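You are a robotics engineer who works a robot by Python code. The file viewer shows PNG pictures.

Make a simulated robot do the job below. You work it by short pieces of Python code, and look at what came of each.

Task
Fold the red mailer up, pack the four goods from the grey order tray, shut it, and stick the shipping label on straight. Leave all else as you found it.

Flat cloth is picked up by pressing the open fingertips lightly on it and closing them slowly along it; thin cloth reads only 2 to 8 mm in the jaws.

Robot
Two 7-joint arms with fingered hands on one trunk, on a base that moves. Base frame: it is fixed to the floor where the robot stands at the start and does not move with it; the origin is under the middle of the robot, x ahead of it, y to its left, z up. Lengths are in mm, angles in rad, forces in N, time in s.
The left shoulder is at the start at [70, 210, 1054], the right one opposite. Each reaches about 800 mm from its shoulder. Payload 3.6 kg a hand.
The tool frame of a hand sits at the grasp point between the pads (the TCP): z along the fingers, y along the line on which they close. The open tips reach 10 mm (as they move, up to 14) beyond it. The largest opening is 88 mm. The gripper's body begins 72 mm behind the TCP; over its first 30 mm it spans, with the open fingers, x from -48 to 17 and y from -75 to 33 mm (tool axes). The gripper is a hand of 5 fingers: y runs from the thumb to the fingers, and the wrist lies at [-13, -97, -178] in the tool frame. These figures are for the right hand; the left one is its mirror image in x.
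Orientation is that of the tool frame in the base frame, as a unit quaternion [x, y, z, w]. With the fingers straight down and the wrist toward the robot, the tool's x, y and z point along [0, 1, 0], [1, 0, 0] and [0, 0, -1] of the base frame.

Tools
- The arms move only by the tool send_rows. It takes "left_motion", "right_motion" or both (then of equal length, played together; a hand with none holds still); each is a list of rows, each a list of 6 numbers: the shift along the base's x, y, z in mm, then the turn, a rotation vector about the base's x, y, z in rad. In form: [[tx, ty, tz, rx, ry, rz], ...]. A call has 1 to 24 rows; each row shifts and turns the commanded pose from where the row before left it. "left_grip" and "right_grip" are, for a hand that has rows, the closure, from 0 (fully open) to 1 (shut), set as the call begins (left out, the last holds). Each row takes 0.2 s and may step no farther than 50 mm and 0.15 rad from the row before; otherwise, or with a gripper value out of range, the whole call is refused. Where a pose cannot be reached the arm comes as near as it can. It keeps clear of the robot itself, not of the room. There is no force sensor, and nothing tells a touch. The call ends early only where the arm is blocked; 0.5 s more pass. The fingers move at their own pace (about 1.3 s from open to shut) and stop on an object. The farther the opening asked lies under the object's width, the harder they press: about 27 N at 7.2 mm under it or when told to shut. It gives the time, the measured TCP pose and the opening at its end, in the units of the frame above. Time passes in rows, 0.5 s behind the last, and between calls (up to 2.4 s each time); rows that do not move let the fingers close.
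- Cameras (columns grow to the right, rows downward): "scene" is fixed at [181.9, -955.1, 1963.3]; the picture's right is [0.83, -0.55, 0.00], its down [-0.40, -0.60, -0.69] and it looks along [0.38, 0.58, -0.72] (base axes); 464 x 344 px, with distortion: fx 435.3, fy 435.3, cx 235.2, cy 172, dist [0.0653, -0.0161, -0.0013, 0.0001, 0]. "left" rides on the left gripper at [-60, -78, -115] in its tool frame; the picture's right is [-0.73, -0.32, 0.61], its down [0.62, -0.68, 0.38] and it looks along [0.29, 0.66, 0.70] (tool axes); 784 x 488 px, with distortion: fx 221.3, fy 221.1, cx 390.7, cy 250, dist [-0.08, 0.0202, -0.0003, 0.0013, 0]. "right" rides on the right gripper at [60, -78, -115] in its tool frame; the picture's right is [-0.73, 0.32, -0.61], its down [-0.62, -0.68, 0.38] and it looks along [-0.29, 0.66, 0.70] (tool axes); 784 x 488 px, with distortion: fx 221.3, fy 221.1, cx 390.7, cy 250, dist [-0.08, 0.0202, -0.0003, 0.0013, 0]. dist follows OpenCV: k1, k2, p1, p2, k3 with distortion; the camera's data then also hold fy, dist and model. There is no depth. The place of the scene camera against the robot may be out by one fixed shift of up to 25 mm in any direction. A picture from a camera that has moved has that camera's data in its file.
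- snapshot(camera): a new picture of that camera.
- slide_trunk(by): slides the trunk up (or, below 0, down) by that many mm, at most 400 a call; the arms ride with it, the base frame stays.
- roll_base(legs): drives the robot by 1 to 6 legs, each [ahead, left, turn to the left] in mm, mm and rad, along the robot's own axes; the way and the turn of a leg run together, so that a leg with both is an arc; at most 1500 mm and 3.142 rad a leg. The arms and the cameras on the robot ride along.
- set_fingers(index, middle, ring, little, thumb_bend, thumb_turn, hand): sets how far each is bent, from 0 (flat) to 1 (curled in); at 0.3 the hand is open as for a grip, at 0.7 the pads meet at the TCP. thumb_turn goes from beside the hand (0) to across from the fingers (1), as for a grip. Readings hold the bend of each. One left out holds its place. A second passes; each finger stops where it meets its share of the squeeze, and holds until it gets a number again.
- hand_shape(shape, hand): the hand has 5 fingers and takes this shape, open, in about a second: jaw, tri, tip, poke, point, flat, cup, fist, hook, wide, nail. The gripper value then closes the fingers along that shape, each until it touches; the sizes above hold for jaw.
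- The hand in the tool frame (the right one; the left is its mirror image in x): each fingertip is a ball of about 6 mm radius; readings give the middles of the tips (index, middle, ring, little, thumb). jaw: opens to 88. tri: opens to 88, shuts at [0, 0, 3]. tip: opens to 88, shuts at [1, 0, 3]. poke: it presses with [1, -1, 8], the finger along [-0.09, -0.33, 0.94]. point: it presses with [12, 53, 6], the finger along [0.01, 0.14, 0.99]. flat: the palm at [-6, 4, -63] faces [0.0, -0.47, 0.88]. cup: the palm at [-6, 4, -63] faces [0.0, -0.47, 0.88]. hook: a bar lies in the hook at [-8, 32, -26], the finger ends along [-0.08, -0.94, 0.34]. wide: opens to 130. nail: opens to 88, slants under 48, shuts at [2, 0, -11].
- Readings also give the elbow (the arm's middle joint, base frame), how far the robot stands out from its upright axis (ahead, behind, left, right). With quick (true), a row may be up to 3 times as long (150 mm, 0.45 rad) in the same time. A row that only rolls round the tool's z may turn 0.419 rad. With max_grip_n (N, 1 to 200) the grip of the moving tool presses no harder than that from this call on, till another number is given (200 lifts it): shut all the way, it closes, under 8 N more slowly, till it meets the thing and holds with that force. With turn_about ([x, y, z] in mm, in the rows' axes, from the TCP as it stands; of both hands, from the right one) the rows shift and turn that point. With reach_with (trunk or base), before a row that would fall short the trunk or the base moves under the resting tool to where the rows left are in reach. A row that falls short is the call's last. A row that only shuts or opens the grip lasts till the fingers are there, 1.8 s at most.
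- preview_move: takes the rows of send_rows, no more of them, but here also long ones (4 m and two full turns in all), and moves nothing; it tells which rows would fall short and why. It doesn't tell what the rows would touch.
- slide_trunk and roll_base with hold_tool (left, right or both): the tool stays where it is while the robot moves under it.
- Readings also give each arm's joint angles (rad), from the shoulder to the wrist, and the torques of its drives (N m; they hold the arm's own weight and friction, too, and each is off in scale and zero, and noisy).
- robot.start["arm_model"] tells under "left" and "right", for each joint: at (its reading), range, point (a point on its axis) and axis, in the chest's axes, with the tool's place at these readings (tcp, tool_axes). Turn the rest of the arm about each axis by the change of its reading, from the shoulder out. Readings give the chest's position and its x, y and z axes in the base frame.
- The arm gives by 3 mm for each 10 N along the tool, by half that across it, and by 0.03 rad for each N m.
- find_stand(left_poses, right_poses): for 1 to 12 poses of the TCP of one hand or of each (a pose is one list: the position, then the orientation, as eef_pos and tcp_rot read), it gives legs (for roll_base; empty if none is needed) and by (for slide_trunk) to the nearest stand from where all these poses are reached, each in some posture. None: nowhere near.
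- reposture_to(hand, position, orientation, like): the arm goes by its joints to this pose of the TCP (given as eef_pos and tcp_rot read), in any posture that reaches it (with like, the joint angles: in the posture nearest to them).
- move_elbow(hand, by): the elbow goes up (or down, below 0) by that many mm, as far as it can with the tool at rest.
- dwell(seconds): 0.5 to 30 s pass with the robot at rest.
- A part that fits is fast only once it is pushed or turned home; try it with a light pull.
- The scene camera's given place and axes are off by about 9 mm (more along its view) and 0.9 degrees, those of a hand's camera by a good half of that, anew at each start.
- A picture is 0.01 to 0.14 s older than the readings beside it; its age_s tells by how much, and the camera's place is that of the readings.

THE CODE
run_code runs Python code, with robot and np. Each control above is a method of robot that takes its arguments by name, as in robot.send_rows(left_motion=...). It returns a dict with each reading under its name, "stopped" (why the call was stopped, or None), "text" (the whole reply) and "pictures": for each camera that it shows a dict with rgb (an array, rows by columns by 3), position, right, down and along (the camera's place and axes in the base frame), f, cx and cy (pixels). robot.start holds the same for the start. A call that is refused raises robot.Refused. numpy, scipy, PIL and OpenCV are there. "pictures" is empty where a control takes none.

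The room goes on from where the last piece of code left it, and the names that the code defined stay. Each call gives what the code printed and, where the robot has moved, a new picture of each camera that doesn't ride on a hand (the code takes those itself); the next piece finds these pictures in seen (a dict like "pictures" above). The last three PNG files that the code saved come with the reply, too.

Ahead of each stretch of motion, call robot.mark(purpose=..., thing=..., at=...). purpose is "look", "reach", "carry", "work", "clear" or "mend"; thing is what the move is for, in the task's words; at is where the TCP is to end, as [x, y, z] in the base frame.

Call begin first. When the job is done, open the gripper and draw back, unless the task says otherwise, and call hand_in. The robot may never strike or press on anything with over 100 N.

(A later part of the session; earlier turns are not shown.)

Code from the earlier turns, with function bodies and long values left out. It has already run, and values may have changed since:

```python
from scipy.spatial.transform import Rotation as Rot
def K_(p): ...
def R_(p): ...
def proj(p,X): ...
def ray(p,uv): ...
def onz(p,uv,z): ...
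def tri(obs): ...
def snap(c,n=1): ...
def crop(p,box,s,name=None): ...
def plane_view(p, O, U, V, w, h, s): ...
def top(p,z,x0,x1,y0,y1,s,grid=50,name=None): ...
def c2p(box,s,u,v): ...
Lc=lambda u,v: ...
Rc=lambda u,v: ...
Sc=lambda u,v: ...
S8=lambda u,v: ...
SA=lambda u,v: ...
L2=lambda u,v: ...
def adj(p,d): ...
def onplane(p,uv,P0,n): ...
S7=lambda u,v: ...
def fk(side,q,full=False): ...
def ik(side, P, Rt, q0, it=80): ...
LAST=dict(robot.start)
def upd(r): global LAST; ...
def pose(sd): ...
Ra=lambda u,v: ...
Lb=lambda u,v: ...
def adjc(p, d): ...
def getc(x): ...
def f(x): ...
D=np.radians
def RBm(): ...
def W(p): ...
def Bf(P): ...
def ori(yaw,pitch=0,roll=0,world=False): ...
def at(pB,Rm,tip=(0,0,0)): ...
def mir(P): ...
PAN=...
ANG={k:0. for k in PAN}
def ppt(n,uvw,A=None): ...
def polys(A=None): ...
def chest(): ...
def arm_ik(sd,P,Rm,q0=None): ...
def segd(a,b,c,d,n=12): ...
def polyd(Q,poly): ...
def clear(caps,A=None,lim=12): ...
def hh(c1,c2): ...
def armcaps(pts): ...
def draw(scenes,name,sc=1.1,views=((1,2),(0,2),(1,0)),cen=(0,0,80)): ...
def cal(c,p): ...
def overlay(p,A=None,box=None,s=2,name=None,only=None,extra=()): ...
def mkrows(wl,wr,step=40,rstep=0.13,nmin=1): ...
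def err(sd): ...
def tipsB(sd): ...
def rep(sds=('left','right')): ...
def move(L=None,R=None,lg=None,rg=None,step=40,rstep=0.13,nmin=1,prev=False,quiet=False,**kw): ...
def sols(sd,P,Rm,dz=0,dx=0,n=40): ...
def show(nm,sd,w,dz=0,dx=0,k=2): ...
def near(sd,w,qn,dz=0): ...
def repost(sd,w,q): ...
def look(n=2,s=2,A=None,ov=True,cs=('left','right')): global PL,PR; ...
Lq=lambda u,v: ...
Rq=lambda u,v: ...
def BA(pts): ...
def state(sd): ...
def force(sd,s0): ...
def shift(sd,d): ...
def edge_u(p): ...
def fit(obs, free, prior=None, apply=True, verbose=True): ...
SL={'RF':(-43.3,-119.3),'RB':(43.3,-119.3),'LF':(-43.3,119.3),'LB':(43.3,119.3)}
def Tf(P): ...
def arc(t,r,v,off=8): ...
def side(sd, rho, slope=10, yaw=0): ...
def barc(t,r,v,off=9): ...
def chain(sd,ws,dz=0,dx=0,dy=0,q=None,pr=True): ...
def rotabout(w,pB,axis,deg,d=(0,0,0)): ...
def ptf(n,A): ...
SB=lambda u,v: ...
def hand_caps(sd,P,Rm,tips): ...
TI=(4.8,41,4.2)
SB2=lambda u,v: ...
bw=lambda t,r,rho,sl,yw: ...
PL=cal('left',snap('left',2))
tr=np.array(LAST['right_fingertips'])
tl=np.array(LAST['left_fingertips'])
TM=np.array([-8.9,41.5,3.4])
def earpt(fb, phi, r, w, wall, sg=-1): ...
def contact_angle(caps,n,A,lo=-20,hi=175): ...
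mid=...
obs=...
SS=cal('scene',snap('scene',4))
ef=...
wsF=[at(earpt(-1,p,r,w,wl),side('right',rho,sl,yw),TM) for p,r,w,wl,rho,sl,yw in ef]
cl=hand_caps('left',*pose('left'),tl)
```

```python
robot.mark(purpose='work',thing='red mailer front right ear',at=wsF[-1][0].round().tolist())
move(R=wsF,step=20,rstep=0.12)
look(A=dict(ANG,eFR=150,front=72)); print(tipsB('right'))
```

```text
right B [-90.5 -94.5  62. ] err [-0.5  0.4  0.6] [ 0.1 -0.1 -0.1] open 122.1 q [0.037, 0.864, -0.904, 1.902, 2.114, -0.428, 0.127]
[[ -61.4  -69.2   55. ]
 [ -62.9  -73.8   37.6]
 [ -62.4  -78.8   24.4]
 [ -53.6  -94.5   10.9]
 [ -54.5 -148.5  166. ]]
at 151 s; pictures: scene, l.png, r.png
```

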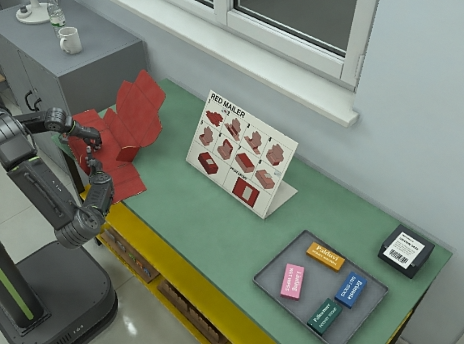

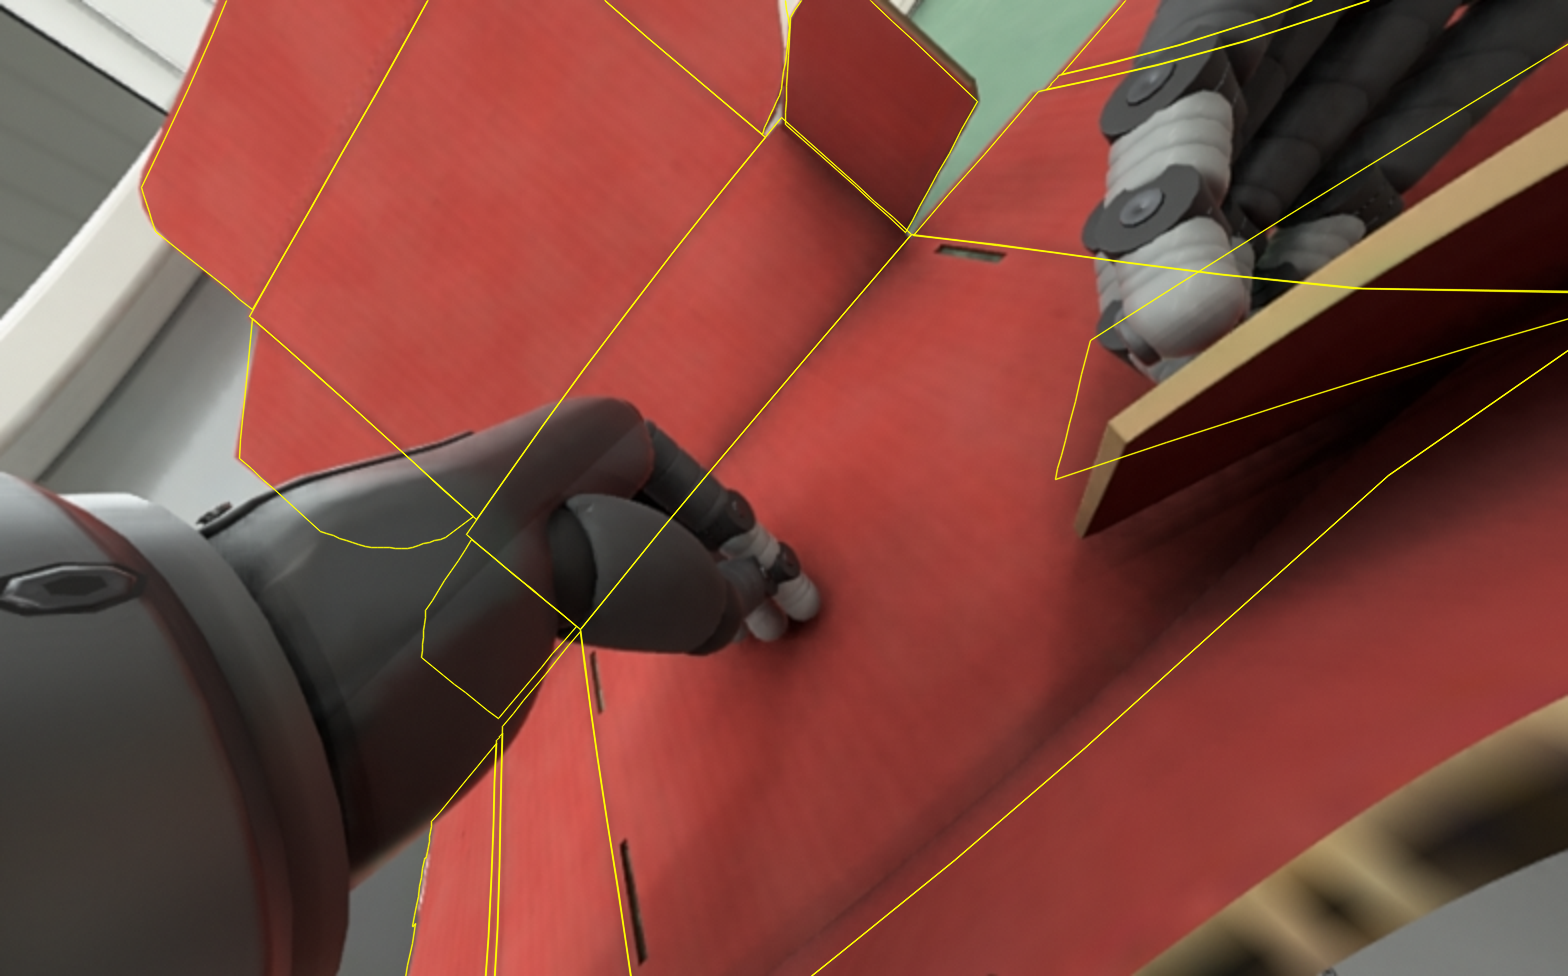

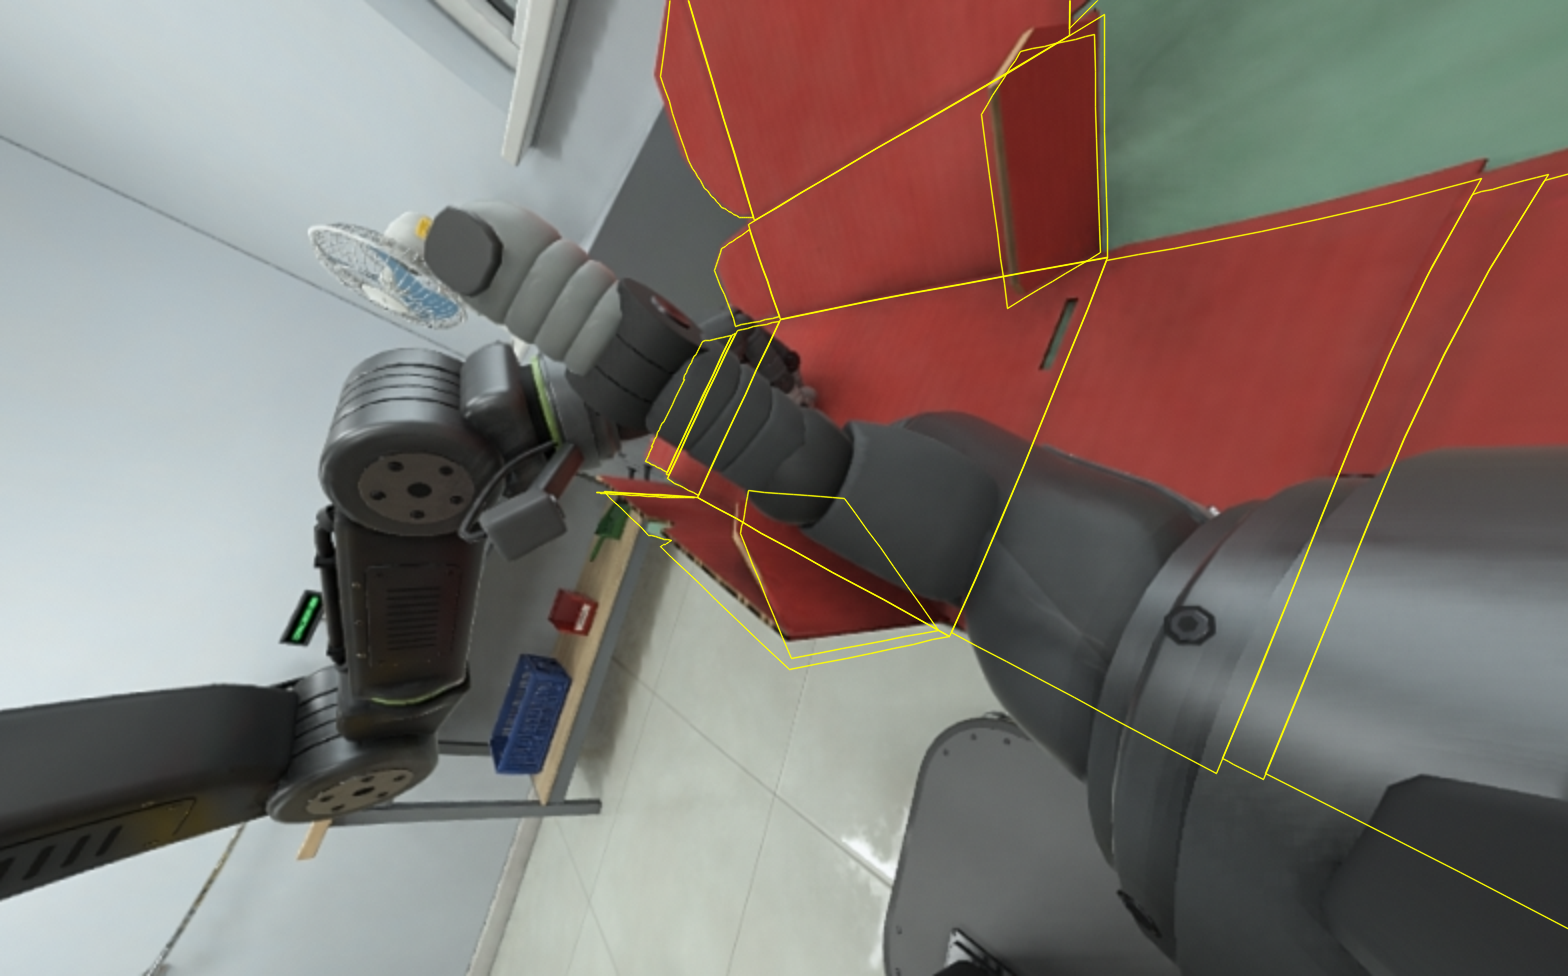

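```python
def interp(ws,n=4):
    out=[]
    for a,b in zip(ws[:-1],ws[1:]):
        rv=Rot.from_matrix(b[1]@a[1].T).as_rotvec()
        for t in np.linspace(0,1,n+1)[1:]: out.append((a[0]+(b[0]-a[0])*t,Rot.from_rotvec(rv*t).as_matrix()@a[1]))
    return out
ANG.update(front=77,eFR=90)
bw2=lambda t,r,rho,sl,yw,v=-106: at(barc(t,r,v,7),side('right',rho,sl,yw),TI)
way=[at((-42,-108,39),side('right',78,16,2),TM),at((-22,-150,41),side('right',80,13,3),TM),at((50,-160,42),side('right',75,10,4),TM),at((135,-155,42),side('right',62,8,4),TM),bw2(48,74,58,8,4)]
up=[bw2(62,70,68,8,3),bw2(78,67,84,9,2),bw2(93,66,98,10,1)]
chain('right',way+up)
for i,w in enumerate(interp(way,3)): print(i,clear(hand_caps('right',*w,tr),ANG,7))
```

```text
[-0.07  0.88 -0.74  1.86  2.25 -0.54 -0.06] err 0.0 0.0 mg 0.61 elb [-245. -696.] 991.0 wr [ -40. -533.] 862.0
[-0.15  0.89 -0.58  1.76  2.39 -0.71 -0.23] err 0.0 0.0 mg 0.47 elb [-260. -700.] 995.0 wr [ -35. -580.] 852.0
[ 0.05  0.81 -0.59  1.51  2.45 -0.88 -0.14] err 0.0 0.0 mg 0.41 elb [-218. -683.] 980.0 wr [  28. -607.] 842.0
[ 0.35  0.67 -0.69  1.12  2.48 -1.07  0.07] err 0.0 0.0 mg 0.35 elb [-145. -649.] 974.0 wr [ 111. -623.] 834.0
[ 0.38  0.61 -0.74  1.14  2.45 -0.97  0.16] err 0.0 0.0 mg 0.41 elb [-135. -631.] 965.0 wr [ 119. -576.] 831.0
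[ 0.33  0.63 -0.71  1.22  2.42 -0.96  0.02] err 0.0 0.0 mg 0.44 elb [-146. -637.] 965.0 wr [ 110. -574.] 838.0
[ 0.29  0.65 -0.67  1.3   2.36 -0.94 -0.2 ] err 0.0 0.0 mg 0.47 elb [-158. -643.] 964.0 wr [ 100. -572.] 846.0
[ 0.25  0.66 -0.64  1.37  2.3  -0.94 -0.4 ] err 0.0 0.0 mg 0.48 elb [-168. -647.] 963.0 wr [  92. -570.] 852.0
0 {('t0', 'eFR'): -6, ('t1', 'eFR'): -5, ('t2', 'eFR'): -2, ('t3', 'outR'): 7}
1 {('t0', 'eFR'): 4}
2 {}
3 {}
4 {}
5 {('f3', 'outR'): 7, ('t3', 'outR'): 7, ('f3', 'spR'): 7}
6 {('t3', 'outR'): 6}
7 {('f3', 'table'): 6}
8 {('f3', 'table'): 4, ('t3', 'table'): 6}
9 {('t0', 'duR'): 6, ('palm', 'table'): 6, ('f3', 'table'): 3, ('t3', 'table'): 4}
10 {('t0', 'back'): 4, ('t0', 'duR'): 4, ('palm', 'table'): 5, ('f3', 'table'): 1, ('t3', 'table'): 3}
11 {('t0', 'back'): 4, ('t0', 'lid'): 4, ('t0', 'duR'): 7, ('palm', 'table'): 4, ('f3', 'table'): 0, ('t3', 'table'): 1}
at 151 s; pictures: none, as the robot has not moved
```

```python
way[3]=at((138,-157,44),side('right',68,10,4),TM); way[4]=bw2(53,76,64,10,4)
up=[bw2(64,70,70,9,3),bw2(78,67,84,9,2),bw2(93,66,98,10,1)]
for i,w in enumerate(interp(way[2:],3)): print(i,clear(hand_caps('right',*w,tr),ANG,5))
robot.mark(purpose='mend',thing='red mailer back wall',at=up[-1][0].round().tolist())
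move(R=way,step=35,rstep=0.13,quiet=True)
move(R=up,step=15,rstep=0.13)
look(A=dict(ANG,back=91,lid=0)); print(tipsB('right'))
```

```text
0 {}
1 {}
2 {}
3 {('t0', 'duR'): 2}
4 {('t0', 'back'): 1, ('t0', 'lid'): 4, ('t0', 'duR'): -1}
5 {('t0', 'back'): -1, ('t1', 'back'): 4, ('t0', 'lid'): -3, ('t0', 'duR'): 1}
right B [  58.9 -135.1   62.2] err [ 1.7 -0.6 -0.1] [ 0.1 -0.2 -0.2] open 124.3 q [0.234, 0.656, -0.618, 1.368, 2.288, -0.942, -0.403]
[[  89.9 -106.    70.5]
 [  91.4 -109.8   52.9]
 [  97.3 -112.8   40.5]
 [ 112.1 -125.9   29.8]
 [  58.3 -201.9  165. ]]
at 156 s; pictures: scene, l.png, r.png
```

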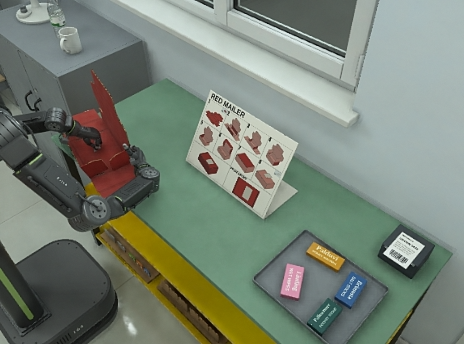

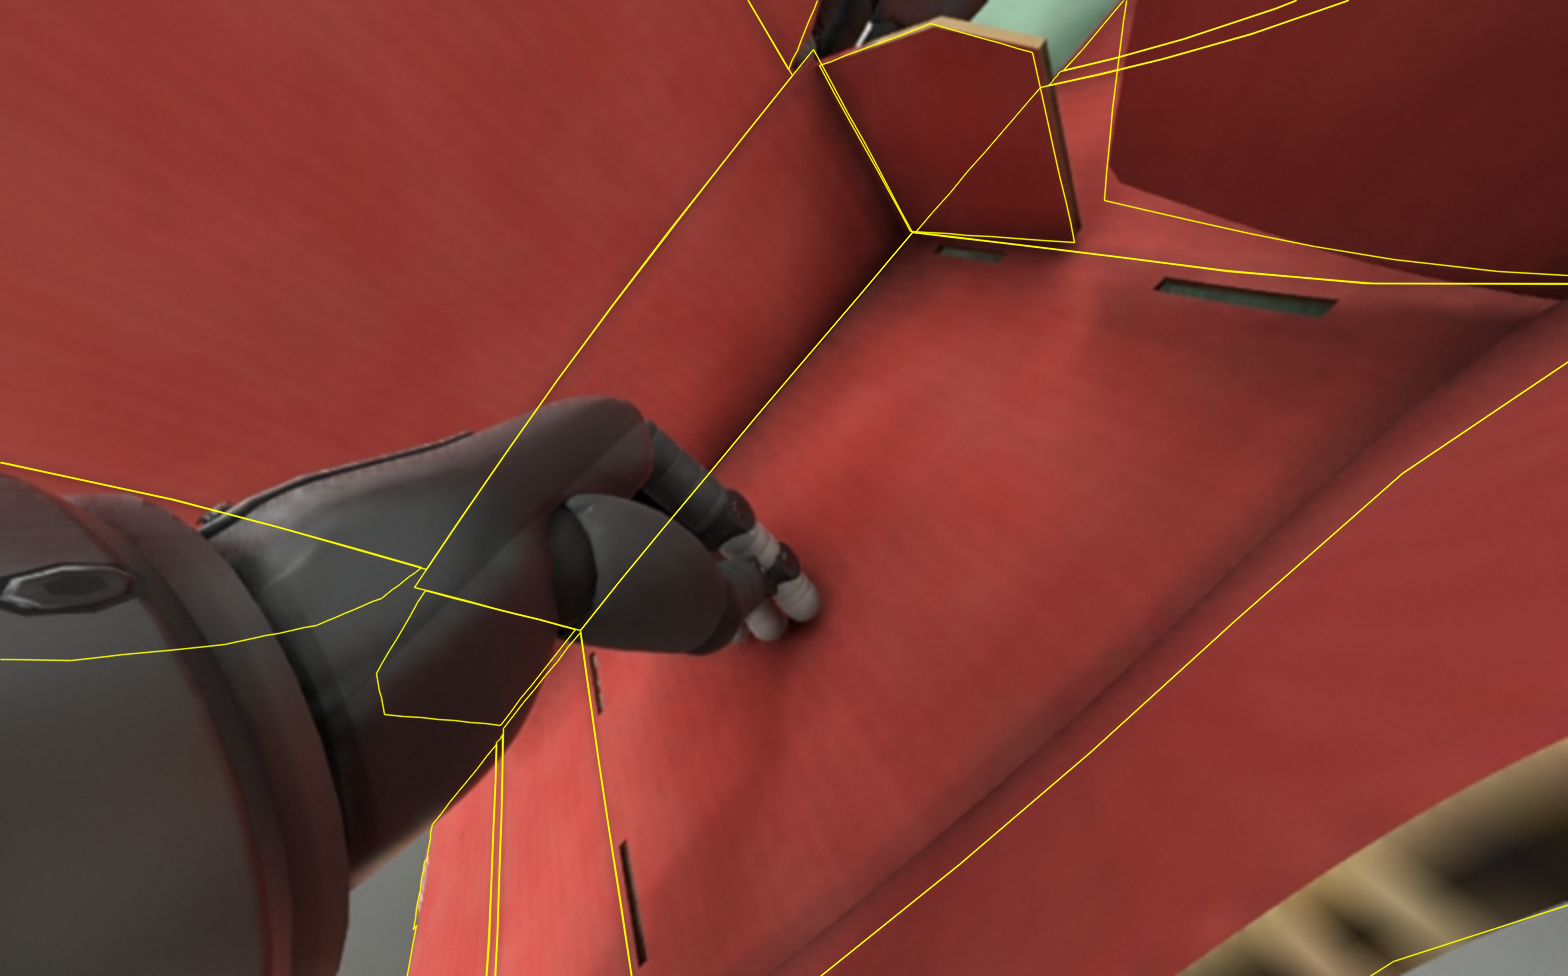

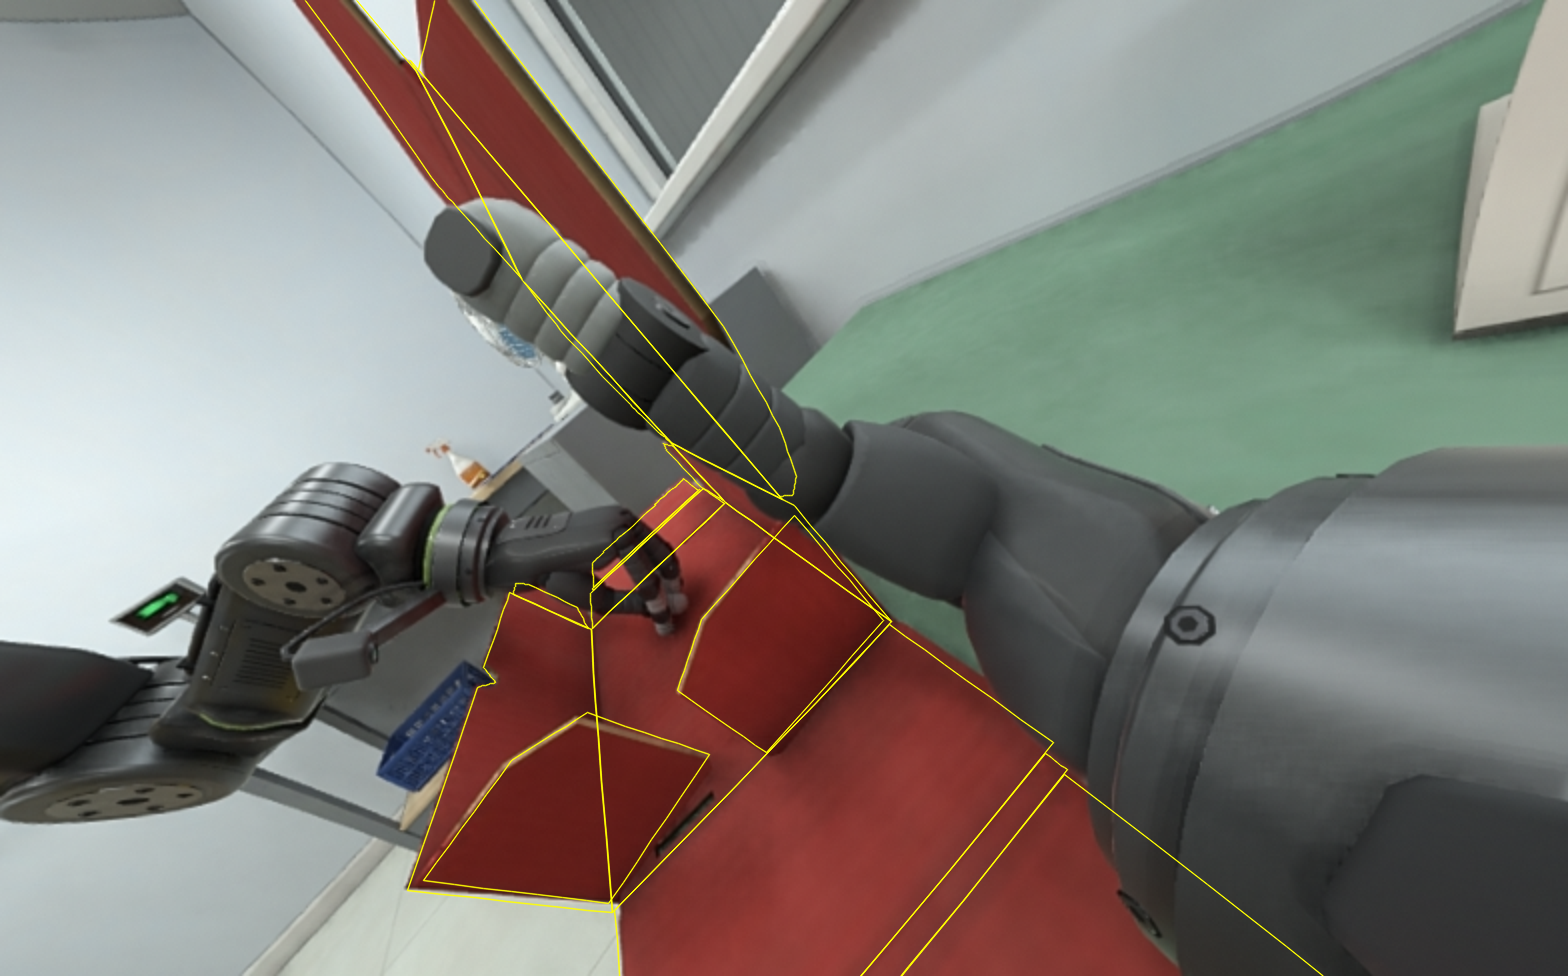

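```python
print(np.round(side('right',180,25,0)-ori(90,20),2).max())
ANG.update(back=76,lid=0,eBR=88,eFR=89,front=77)
for v in(-290,-260,-335,-450): 
    us=np.linspace(-100,60,161); t=Tf(W(np.c_[us,np.full(161,v),np.zeros(161)]))[:,0]; print(v,us[np.argmin(abs(t))])
def sarc(a,r,u,off=9,sg=-1): return np.array([u,sg*(124.5+r*np.cos(D(a))+off*np.sin(D(a))),r*np.sin(D(a))-off*np.cos(D(a))])
def iarc(b,r,u,off=9,sg=-1):
    hv=124.5-7*min(1,b/90); hw=80+7*max(0,1-b/90)
    return np.array([u,sg*(hv-r*np.sin(D(b))+off*np.cos(D(b))),hw+r*np.cos(D(b))+off*np.sin(D(b))])
TI2=np.array([6,40.5,4.0])
out=[at((100,-150,66),side('right',96,10,3),TI2),at((70,-215,64),side('right',95,10,8),TI2),at((-10,-300,62),side('right',95,10,14),TI2),at((-62,-315,25),side('right',95,9,20),TI2),at((-62,-312,-22),side('right',95,8,22),TI2),at((-58,-268,-22),side('right',95,8,22),TI2)]
lf=[(4,143,-58,98,8,22),(18,143,-56,106,9,20),(36,143,-46,125,10,15),(54,143,-34,148,12,9),(72,143,-22,168,15,4),(90,143,-12,180,18,0)]
lift=[at(sarc(a,r,u),side('right',rho,sl,yw),TI2) for a,r,u,rho,sl,yw in lf]
ov_=[(25,55,27),(50,55,25),(72,55,22),(92,55,19)]
over=[at(iarc(b,r,-10),ori(90,p),TI2) for b,r,p in ov_]
fin=[at((-5,-97,62),ori(90,11)),at((-5,-102,46),ori(90,4)),at((-5,-112,35),ori(90,0)),at((-5,-121,30),ori(90,0)),at((-5,-121,15),ori(90,0))]
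chain('right',out+lift+over+fin)
for i,w in enumerate(interp(out,2)):
    c=hand_caps('right',*w,tr); cc={k:v for k,v in clear(c,ANG,8).items() if k[1]!='table'}
    # table edge clearance
    te=min([ -Tf(p)[0][0]-r for nm,a,b,r in c for p in(a,b) if p[2]-r<762]+[999])
    print(i,cc,'edge',round(te))
for e,w in zip(lf,lift):
    c=hand_caps('right',*w,tr); te=min([ -Tf(p)[0][0]-r for nm,a,b,r in c for p in(a,b) if p[2]-r<764]+[999])
    print(e[0],{k:v for k,v in clear(c,dict(ANG,outR=e[0]),6).items() if k[1]!='table'},'edge',round(te))
```

```text
0.13
-290 -20.0
-260 -27.0
-335 -9.0
-450 18.0
[ 0.21  0.71 -0.57  1.32  2.35 -1.01 -0.41] err 0.0 0.0 mg 0.41 elb [-177. -660.] 970.0 wr [  86. -614.] 850.0
[-0.04  0.84 -0.43  1.45  2.47 -0.98 -0.49] err 0.0 0.0 mg 0.39 elb [-232. -693.] 989.0 wr [  23. -663.] 848.0
[-0.55  0.96 -0.13  1.59  2.69 -0.99 -0.74] err 0.1 0.0 mg 0.17 elb [-320. -721.] 1035.0 wr [ -96. -718.] 846.0
[-0.7   0.83 -0.08  1.54  2.73 -1.02 -0.92] err 0.0 0.0 mg 0.13 elb [-364. -696.] 1025.0 wr [-171. -709.] 805.0
[-0.55  0.72 -0.17  1.31  2.7  -1.11 -0.99] err 0.1 0.0 mg 0.16 elb [-350. -670.] 989.0 wr [-177. -702.] 754.0
[-0.53  0.68 -0.22  1.41  2.66 -0.99 -0.97] err 0.0 0.0 mg 0.2 elb [-350. -659.] 979.0 wr [-163. -660.] 754.0
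[-0.6   0.71 -0.17  1.52  2.66 -0.94 -0.99] err 0.0 0.0 mg 0.2 elb [-360. -669.] 993.0 wr [-162. -660.] 777.0
[-0.67  0.78 -0.11  1.68  2.63 -0.87 -1.03] err 0.0 0.0 mg 0.23 elb [-366. -686.] 1013.0 wr [-150. -662.] 816.0
[-0.67  0.86 -0.05  1.83  2.52 -0.83 -1.15] err 0.0 0.0 mg 0.34 elb [-353. -703.] 1026.0 wr [-114. -658.] 864.0
[-0.56  0.92 -0.06  1.95  2.36 -0.81 -1.29] err 0.1 0.0 mg 0.5 elb [-326. -714.] 1028.0 wr [ -68. -642.] 911.0
[-0.35  0.96 -0.17  2.03  2.17 -0.78 -1.36] err 0.1 0.0 mg 0.48 elb [-286. -720.] 1024.0 wr [ -25. -610.] 951.0
[-0.08  0.94 -0.37  2.05  1.98 -0.77 -1.32] err 0.1 0.0 mg 0.46 elb [-239. -714.] 1012.0 wr [  12. -568.] 976.0
[ 0.13  0.97 -0.58  2.11  1.7  -0.71 -0.98] err 0.0 0.0 mg 0.4 elb [-203. -716.] 1021.0 wr [  23. -532.] 1001.0
[ 0.2   0.9  -0.67  2.09  1.55 -0.72 -0.87] err 0.0 0.0 mg 0.42 elb [-188. -702.] 1007.0 wr [  29. -506.] 995.0
[ 0.25  0.85 -0.73  2.06  1.43 -0.75 -0.78] err 0.0 0.0 mg 0.45 elb [-177. -689.] 997.0 wr [  34. -485.] 987.0
[ 0.27  0.8  -0.78  2.03  1.34 -0.77 -0.73] err 0.0 0.0 mg 0.48 elb [-170. -679.] 989.0 wr [  37. -472.] 977.0
[ 0.34  0.75 -0.85  2.02  1.15 -0.89 -0.56] err 0.1 0.0 mg 0.49 elb [-153. -666.] 984.0 wr [  42. -447.] 981.0
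[ 0.38  0.72 -0.89  2.    1.05 -0.99 -0.48] err 0.0 0.0 mg 0.43 elb [-143. -657.] 981.0 wr [  45. -433.] 980.0
[ 0.39  0.72 -0.91  1.99  1.01 -1.03 -0.46] err 0.0 0.0 mg 0.38 elb [-141. -656.] 981.0 wr [  46. -431.] 976.0
[ 0.37  0.74 -0.91  1.98  1.02 -1.01 -0.48] err 0.0 0.0 mg 0.4 elb [-146. -662.] 984.0 wr [  44. -440.] 971.0
[ 0.36  0.73 -0.92  1.94  1.02 -0.98 -0.51] err 0.0 0.0 mg 0.43 elb [-149. -659.] 980.0 wr [  44. -440.] 956.0
0 {} edge 999
1 {} edge 999
2 {} edge 999
3 {} edge 999
4 {} edge 5
5 {} edge 28
6 {} edge 28
7 {} edge 29
8 {} edge 22
9 {} edge 15
4 {('f0', 'inR'): 4, ('t0', 'inR'): -1} edge 14
18 {('t0', 'inR'): 1} edge 8
36 {('t0', 'inR'): 2} edge 999
54 {('t0', 'inR'): 4} edge 999
72 {('t0', 'inR'): 5, ('t1', 'inR'): 6} edge 999
90 {('t0', 'inR'): 5, ('t1', 'inR'): 3, ('t2', 'inR'): 2} edge 999
at 156 s; pictures: none, as the robot has not moved
```

```python
robot.mark(purpose='reach',thing='red mailer right side wall',at=out[-1][0].round().tolist())
out[2]=at((-15,-303,64),side('right',95,10,14),TI2); out[3]=at((-66,-318,28),side('right',95,9,20),TI2)
move(R=[at((108,-118,68),side('right',96,10,2),TI2)]+out,step=35,rstep=0.13)
look(); print(tipsB('right'))
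```

```text
right B [ -96.5 -283.6  -27.4] err [-0.6 -0.2 -0.7] [ 0.3 -0.1 -0.2] open 122.1 q [-0.557, 0.536, -0.031, 1.398, 2.424, -1.08, -0.838]
[[ -61.2 -269.3  -19.7]
 [ -57.4 -271.2  -37.5]
 [ -53.4 -275.5  -50.3]
 [ -44.9 -292.4  -62.3]
 [-117.6 -351.2   72.6]]
at 160 s; pictures: scene, l.png, r.png
```

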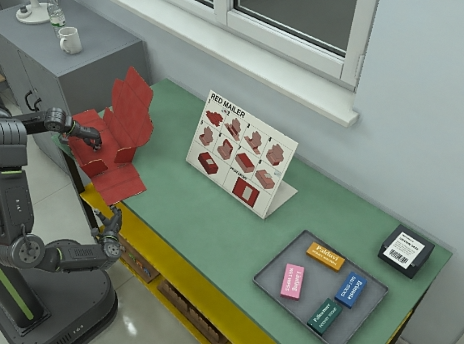

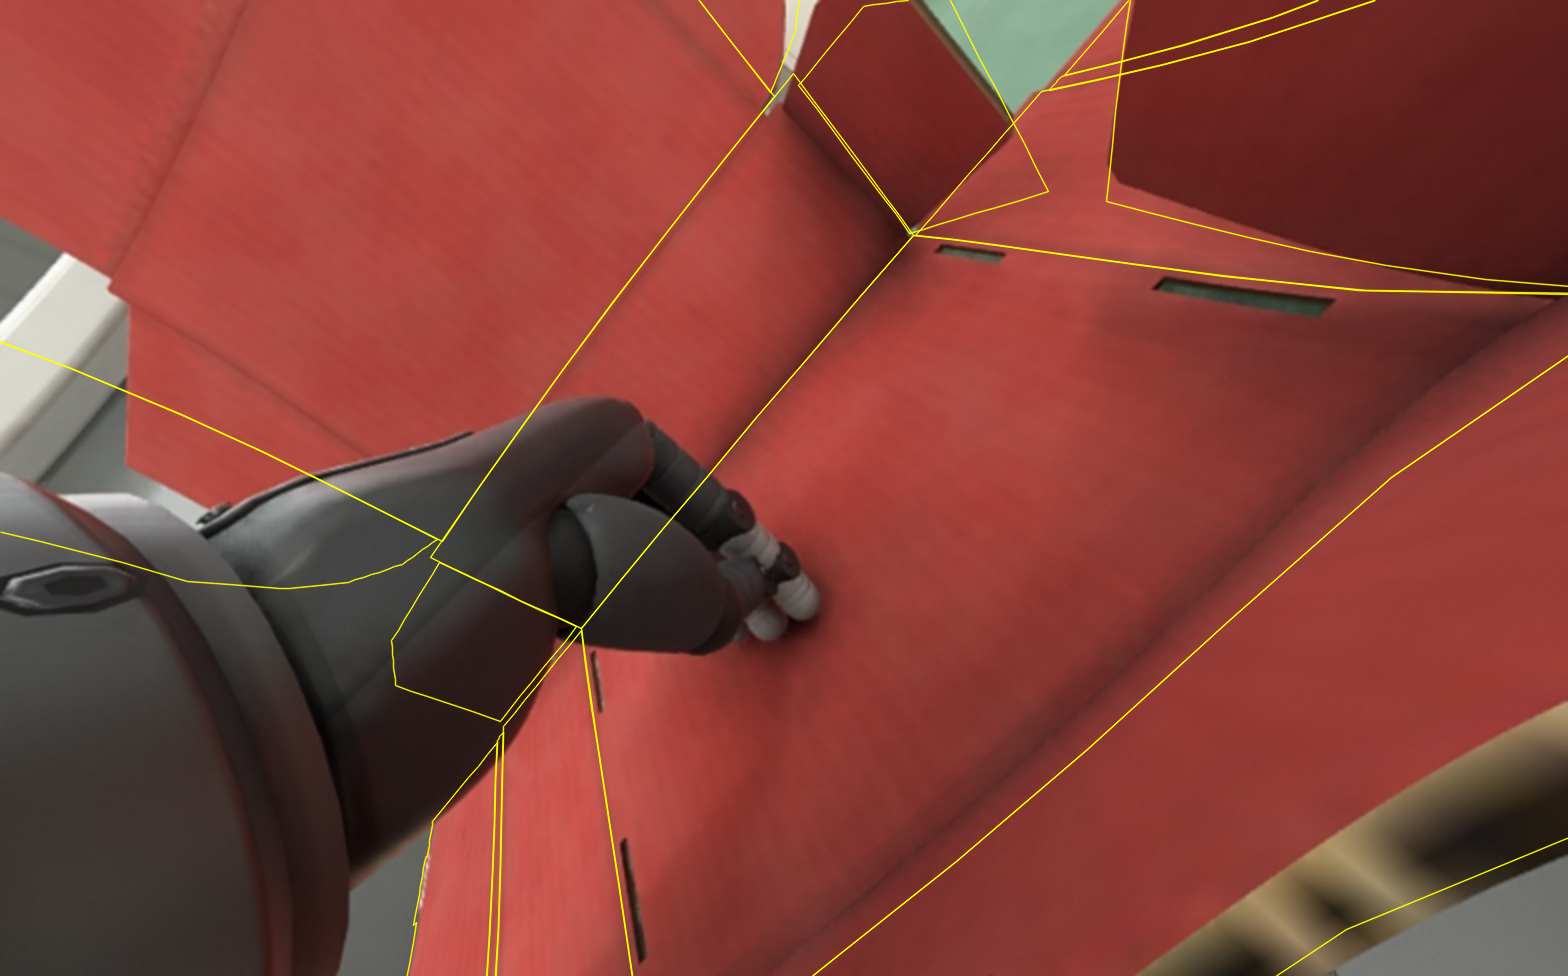

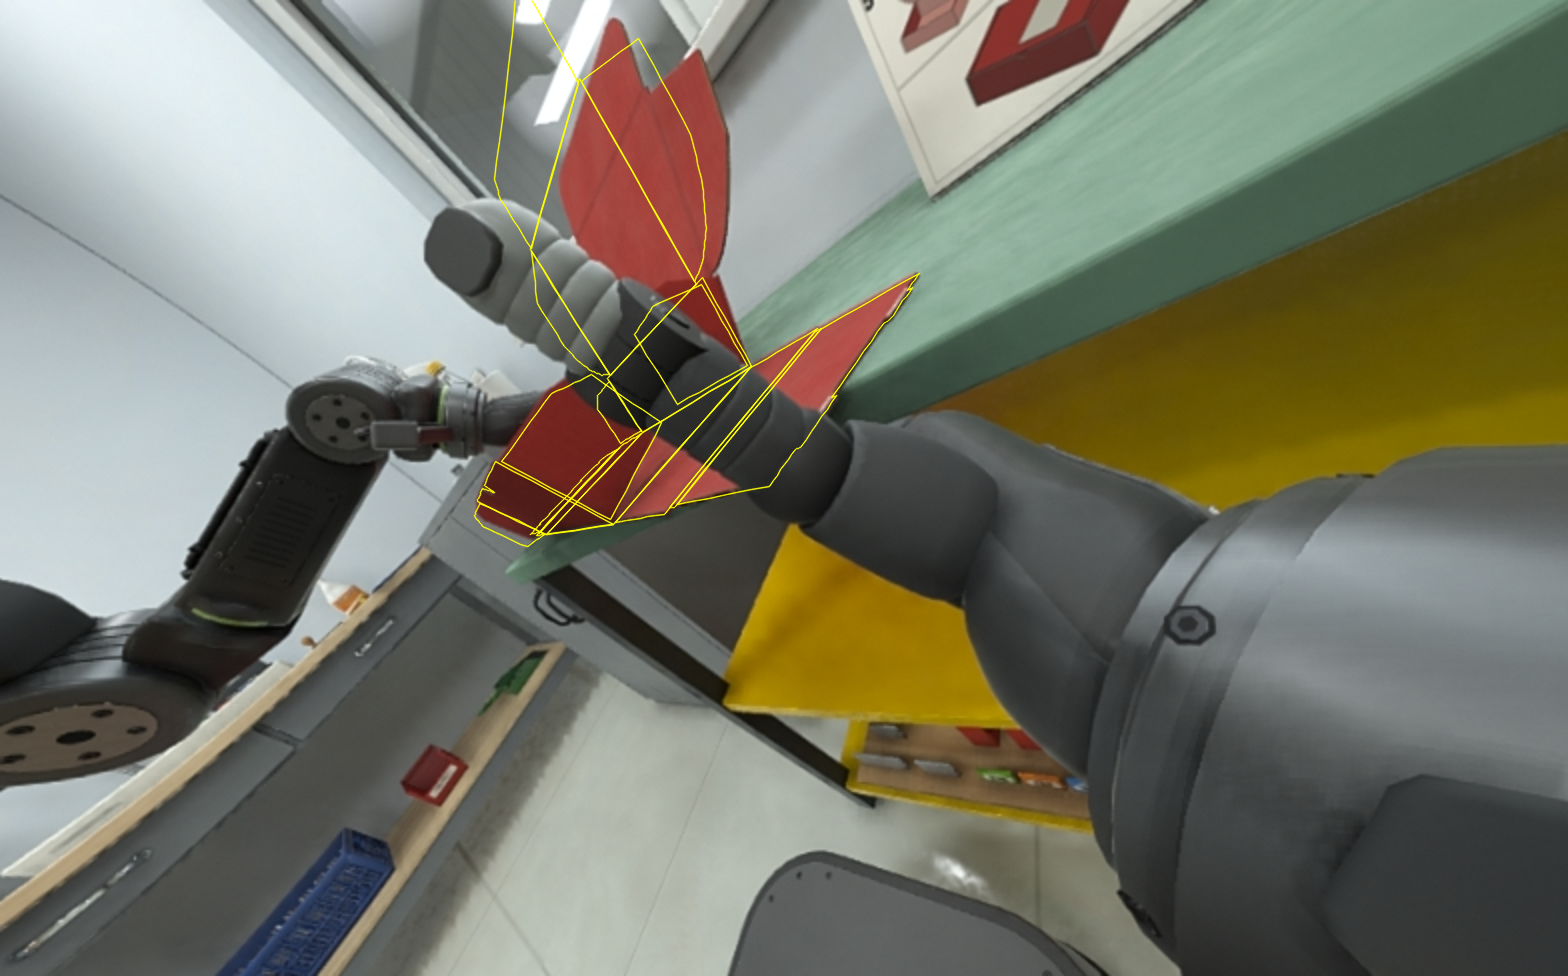

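```python
ANG.update(back=62,eBR=88,lid=-2)
obs=[(PL,L2(970,254),'base',SL['RB']),(PL,L2(1243,297),'base',SL['RF']),(PL,L2(597,682),'base',SL['LB']),(PL,L2(633,900),'base',SL['LF']),
(PL,L2(107,287),'lid',(321,114)),(PL,L2(125,465),'duL',(288,183)),(PR,L2(648,88),'lid',(321,-114)),(PR,L2(698,50),'duR',(288,-183)),
(PL,L2(783,108),'back',(158,-122.5)),(PL,L2(1014,130),'eBR',(87,-200,0))]
fit(obs,['x','y','th','back','lid','eBR'])
overlay(PL,name='l.png')
for n in('eBR','eFR'): print(ppt(n,PAN[n][3]).round())
```

```text
{'x': 418.8, 'y': 441.3, 'th': -1.2, 'back': 62.2, 'lid': -0.4, 'eBR': 86.1} res [0.6 1.1 1.3 2.5 1.5 3.6 1.3 2.7 0.6 0.1]
[[  83. -123.    3.]
 [  17. -128.   39.]
 [  42. -128.   87.]
 [  70. -126.   87.]
 [ 115. -123.   65.]]
[[ -82. -123.    3.]
 [  -9. -124.   21.]
 [ -21. -124.   73.]
 [ -48. -123.   81.]
 [ -98. -123.   71.]]
at 160 s; pictures: l.png
```

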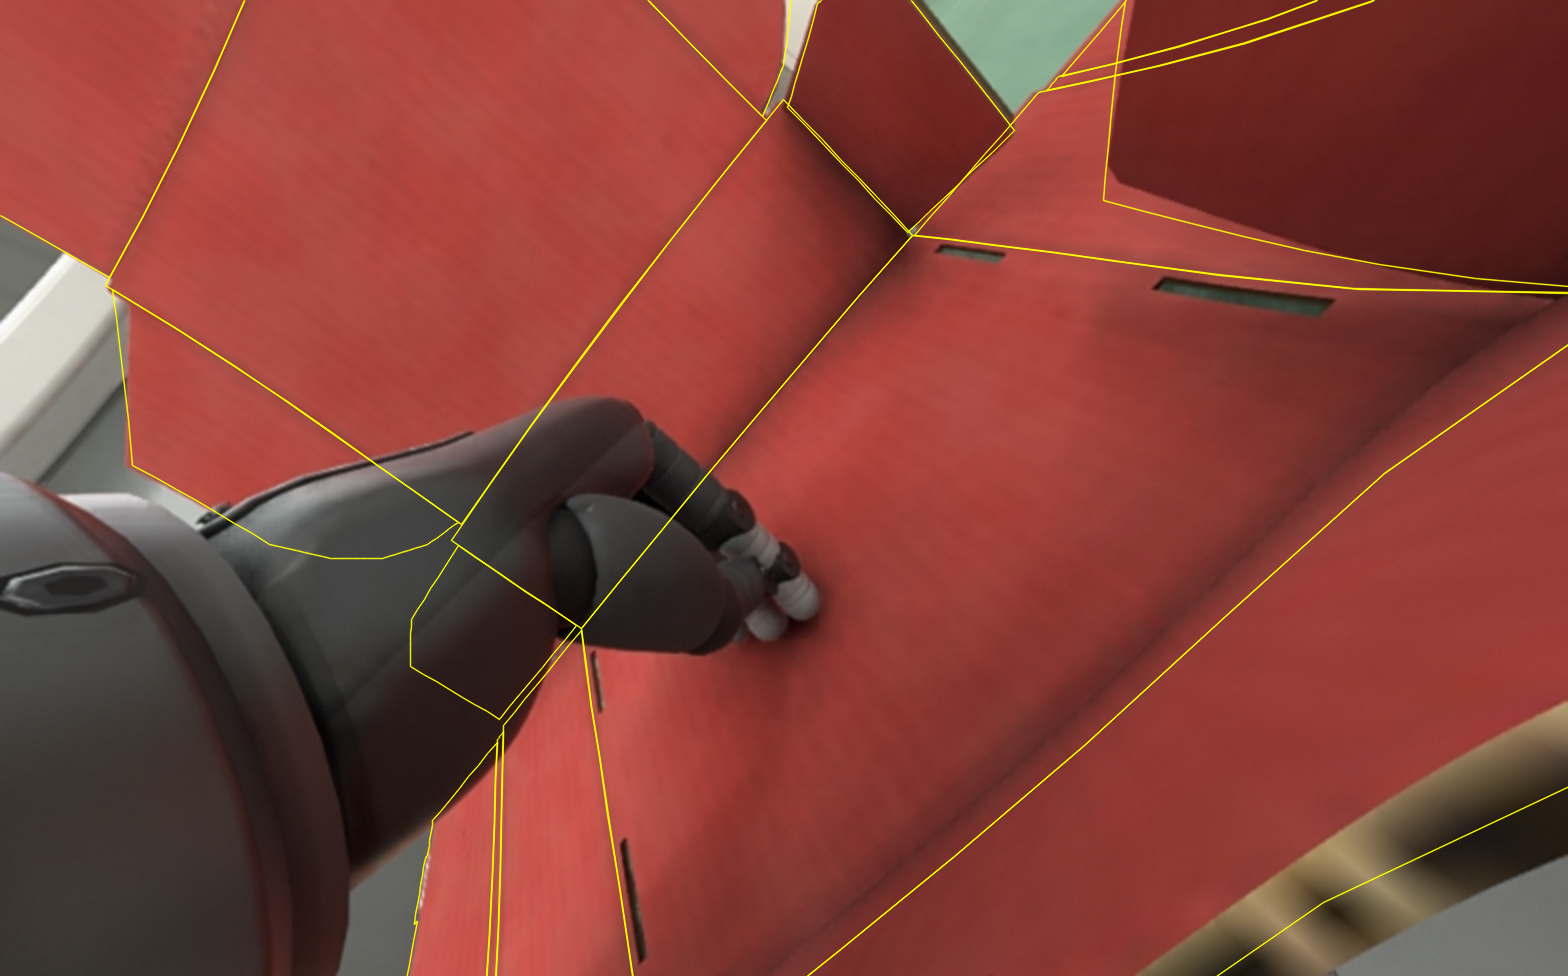

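```python
lift=[at(sarc(a,r,u),side('right',rho,sl,yw),TI2) for a,r,u,rho,sl,yw in lf]
robot.mark(purpose='work',thing='red mailer right side wall',at=lift[-1][0].round().tolist())
move(R=lift[:3],step=18,rstep=0.13,quiet=True)
PL1=cal('left',snap('left',1)); overlay(PL1,dict(ANG,outR=33),s=1,name='l0.png'); print(tipsB('right'),tipsB('left')[0])
```

```text
[[ -52.8 -247.1   78.2]
 [ -38.4 -250.3   65.2]
 [ -28.3 -255.4   56.9]
 [ -12.7 -271.4   54.3]
 [-131.8 -325.3  153.7]] [-11.6  12.7   6.8]
at 161 s; pictures: scene, l0.png
```

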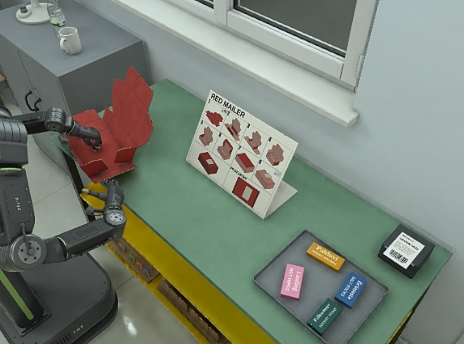

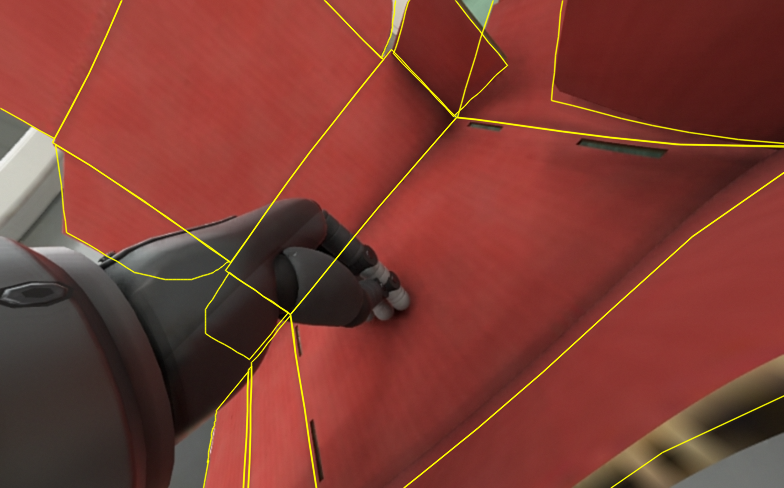

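```python
move(R=lift[3:5],step=20,rstep=0.14,quiet=True)
move(R=lift[5:],step=14,rstep=0.1,rg=0.2,nmin=4)
A=dict(ANG,outR=80,spR=10,inR=10)
look(A=A); print(tipsB('right'),LAST['right_shape'],LAST['right_opening'])
SS=cal('scene',snap('scene',4)); overlay(SS,A,box=(50,50,190,220),s=6,name='s.png')
```

```text
right B [  -5.4 -170.   125.6] err [ 0.6 -1.1  2.6] [-0.1  0.1  0.2] open 71.4 q [-0.148, 0.771, -0.197, 2.049, 1.826, -0.955, -1.232]
[[ -10.5 -134.9  144.9]
 [   3.3 -134.9  146.4]
 [  18.  -135.2  150. ]
 [  31.1 -142.4  160.7]
 [  -4.7 -202.1   99.6]] jaw 71.4
at 165 s; pictures: scene, l.png, r.png, s.png
```

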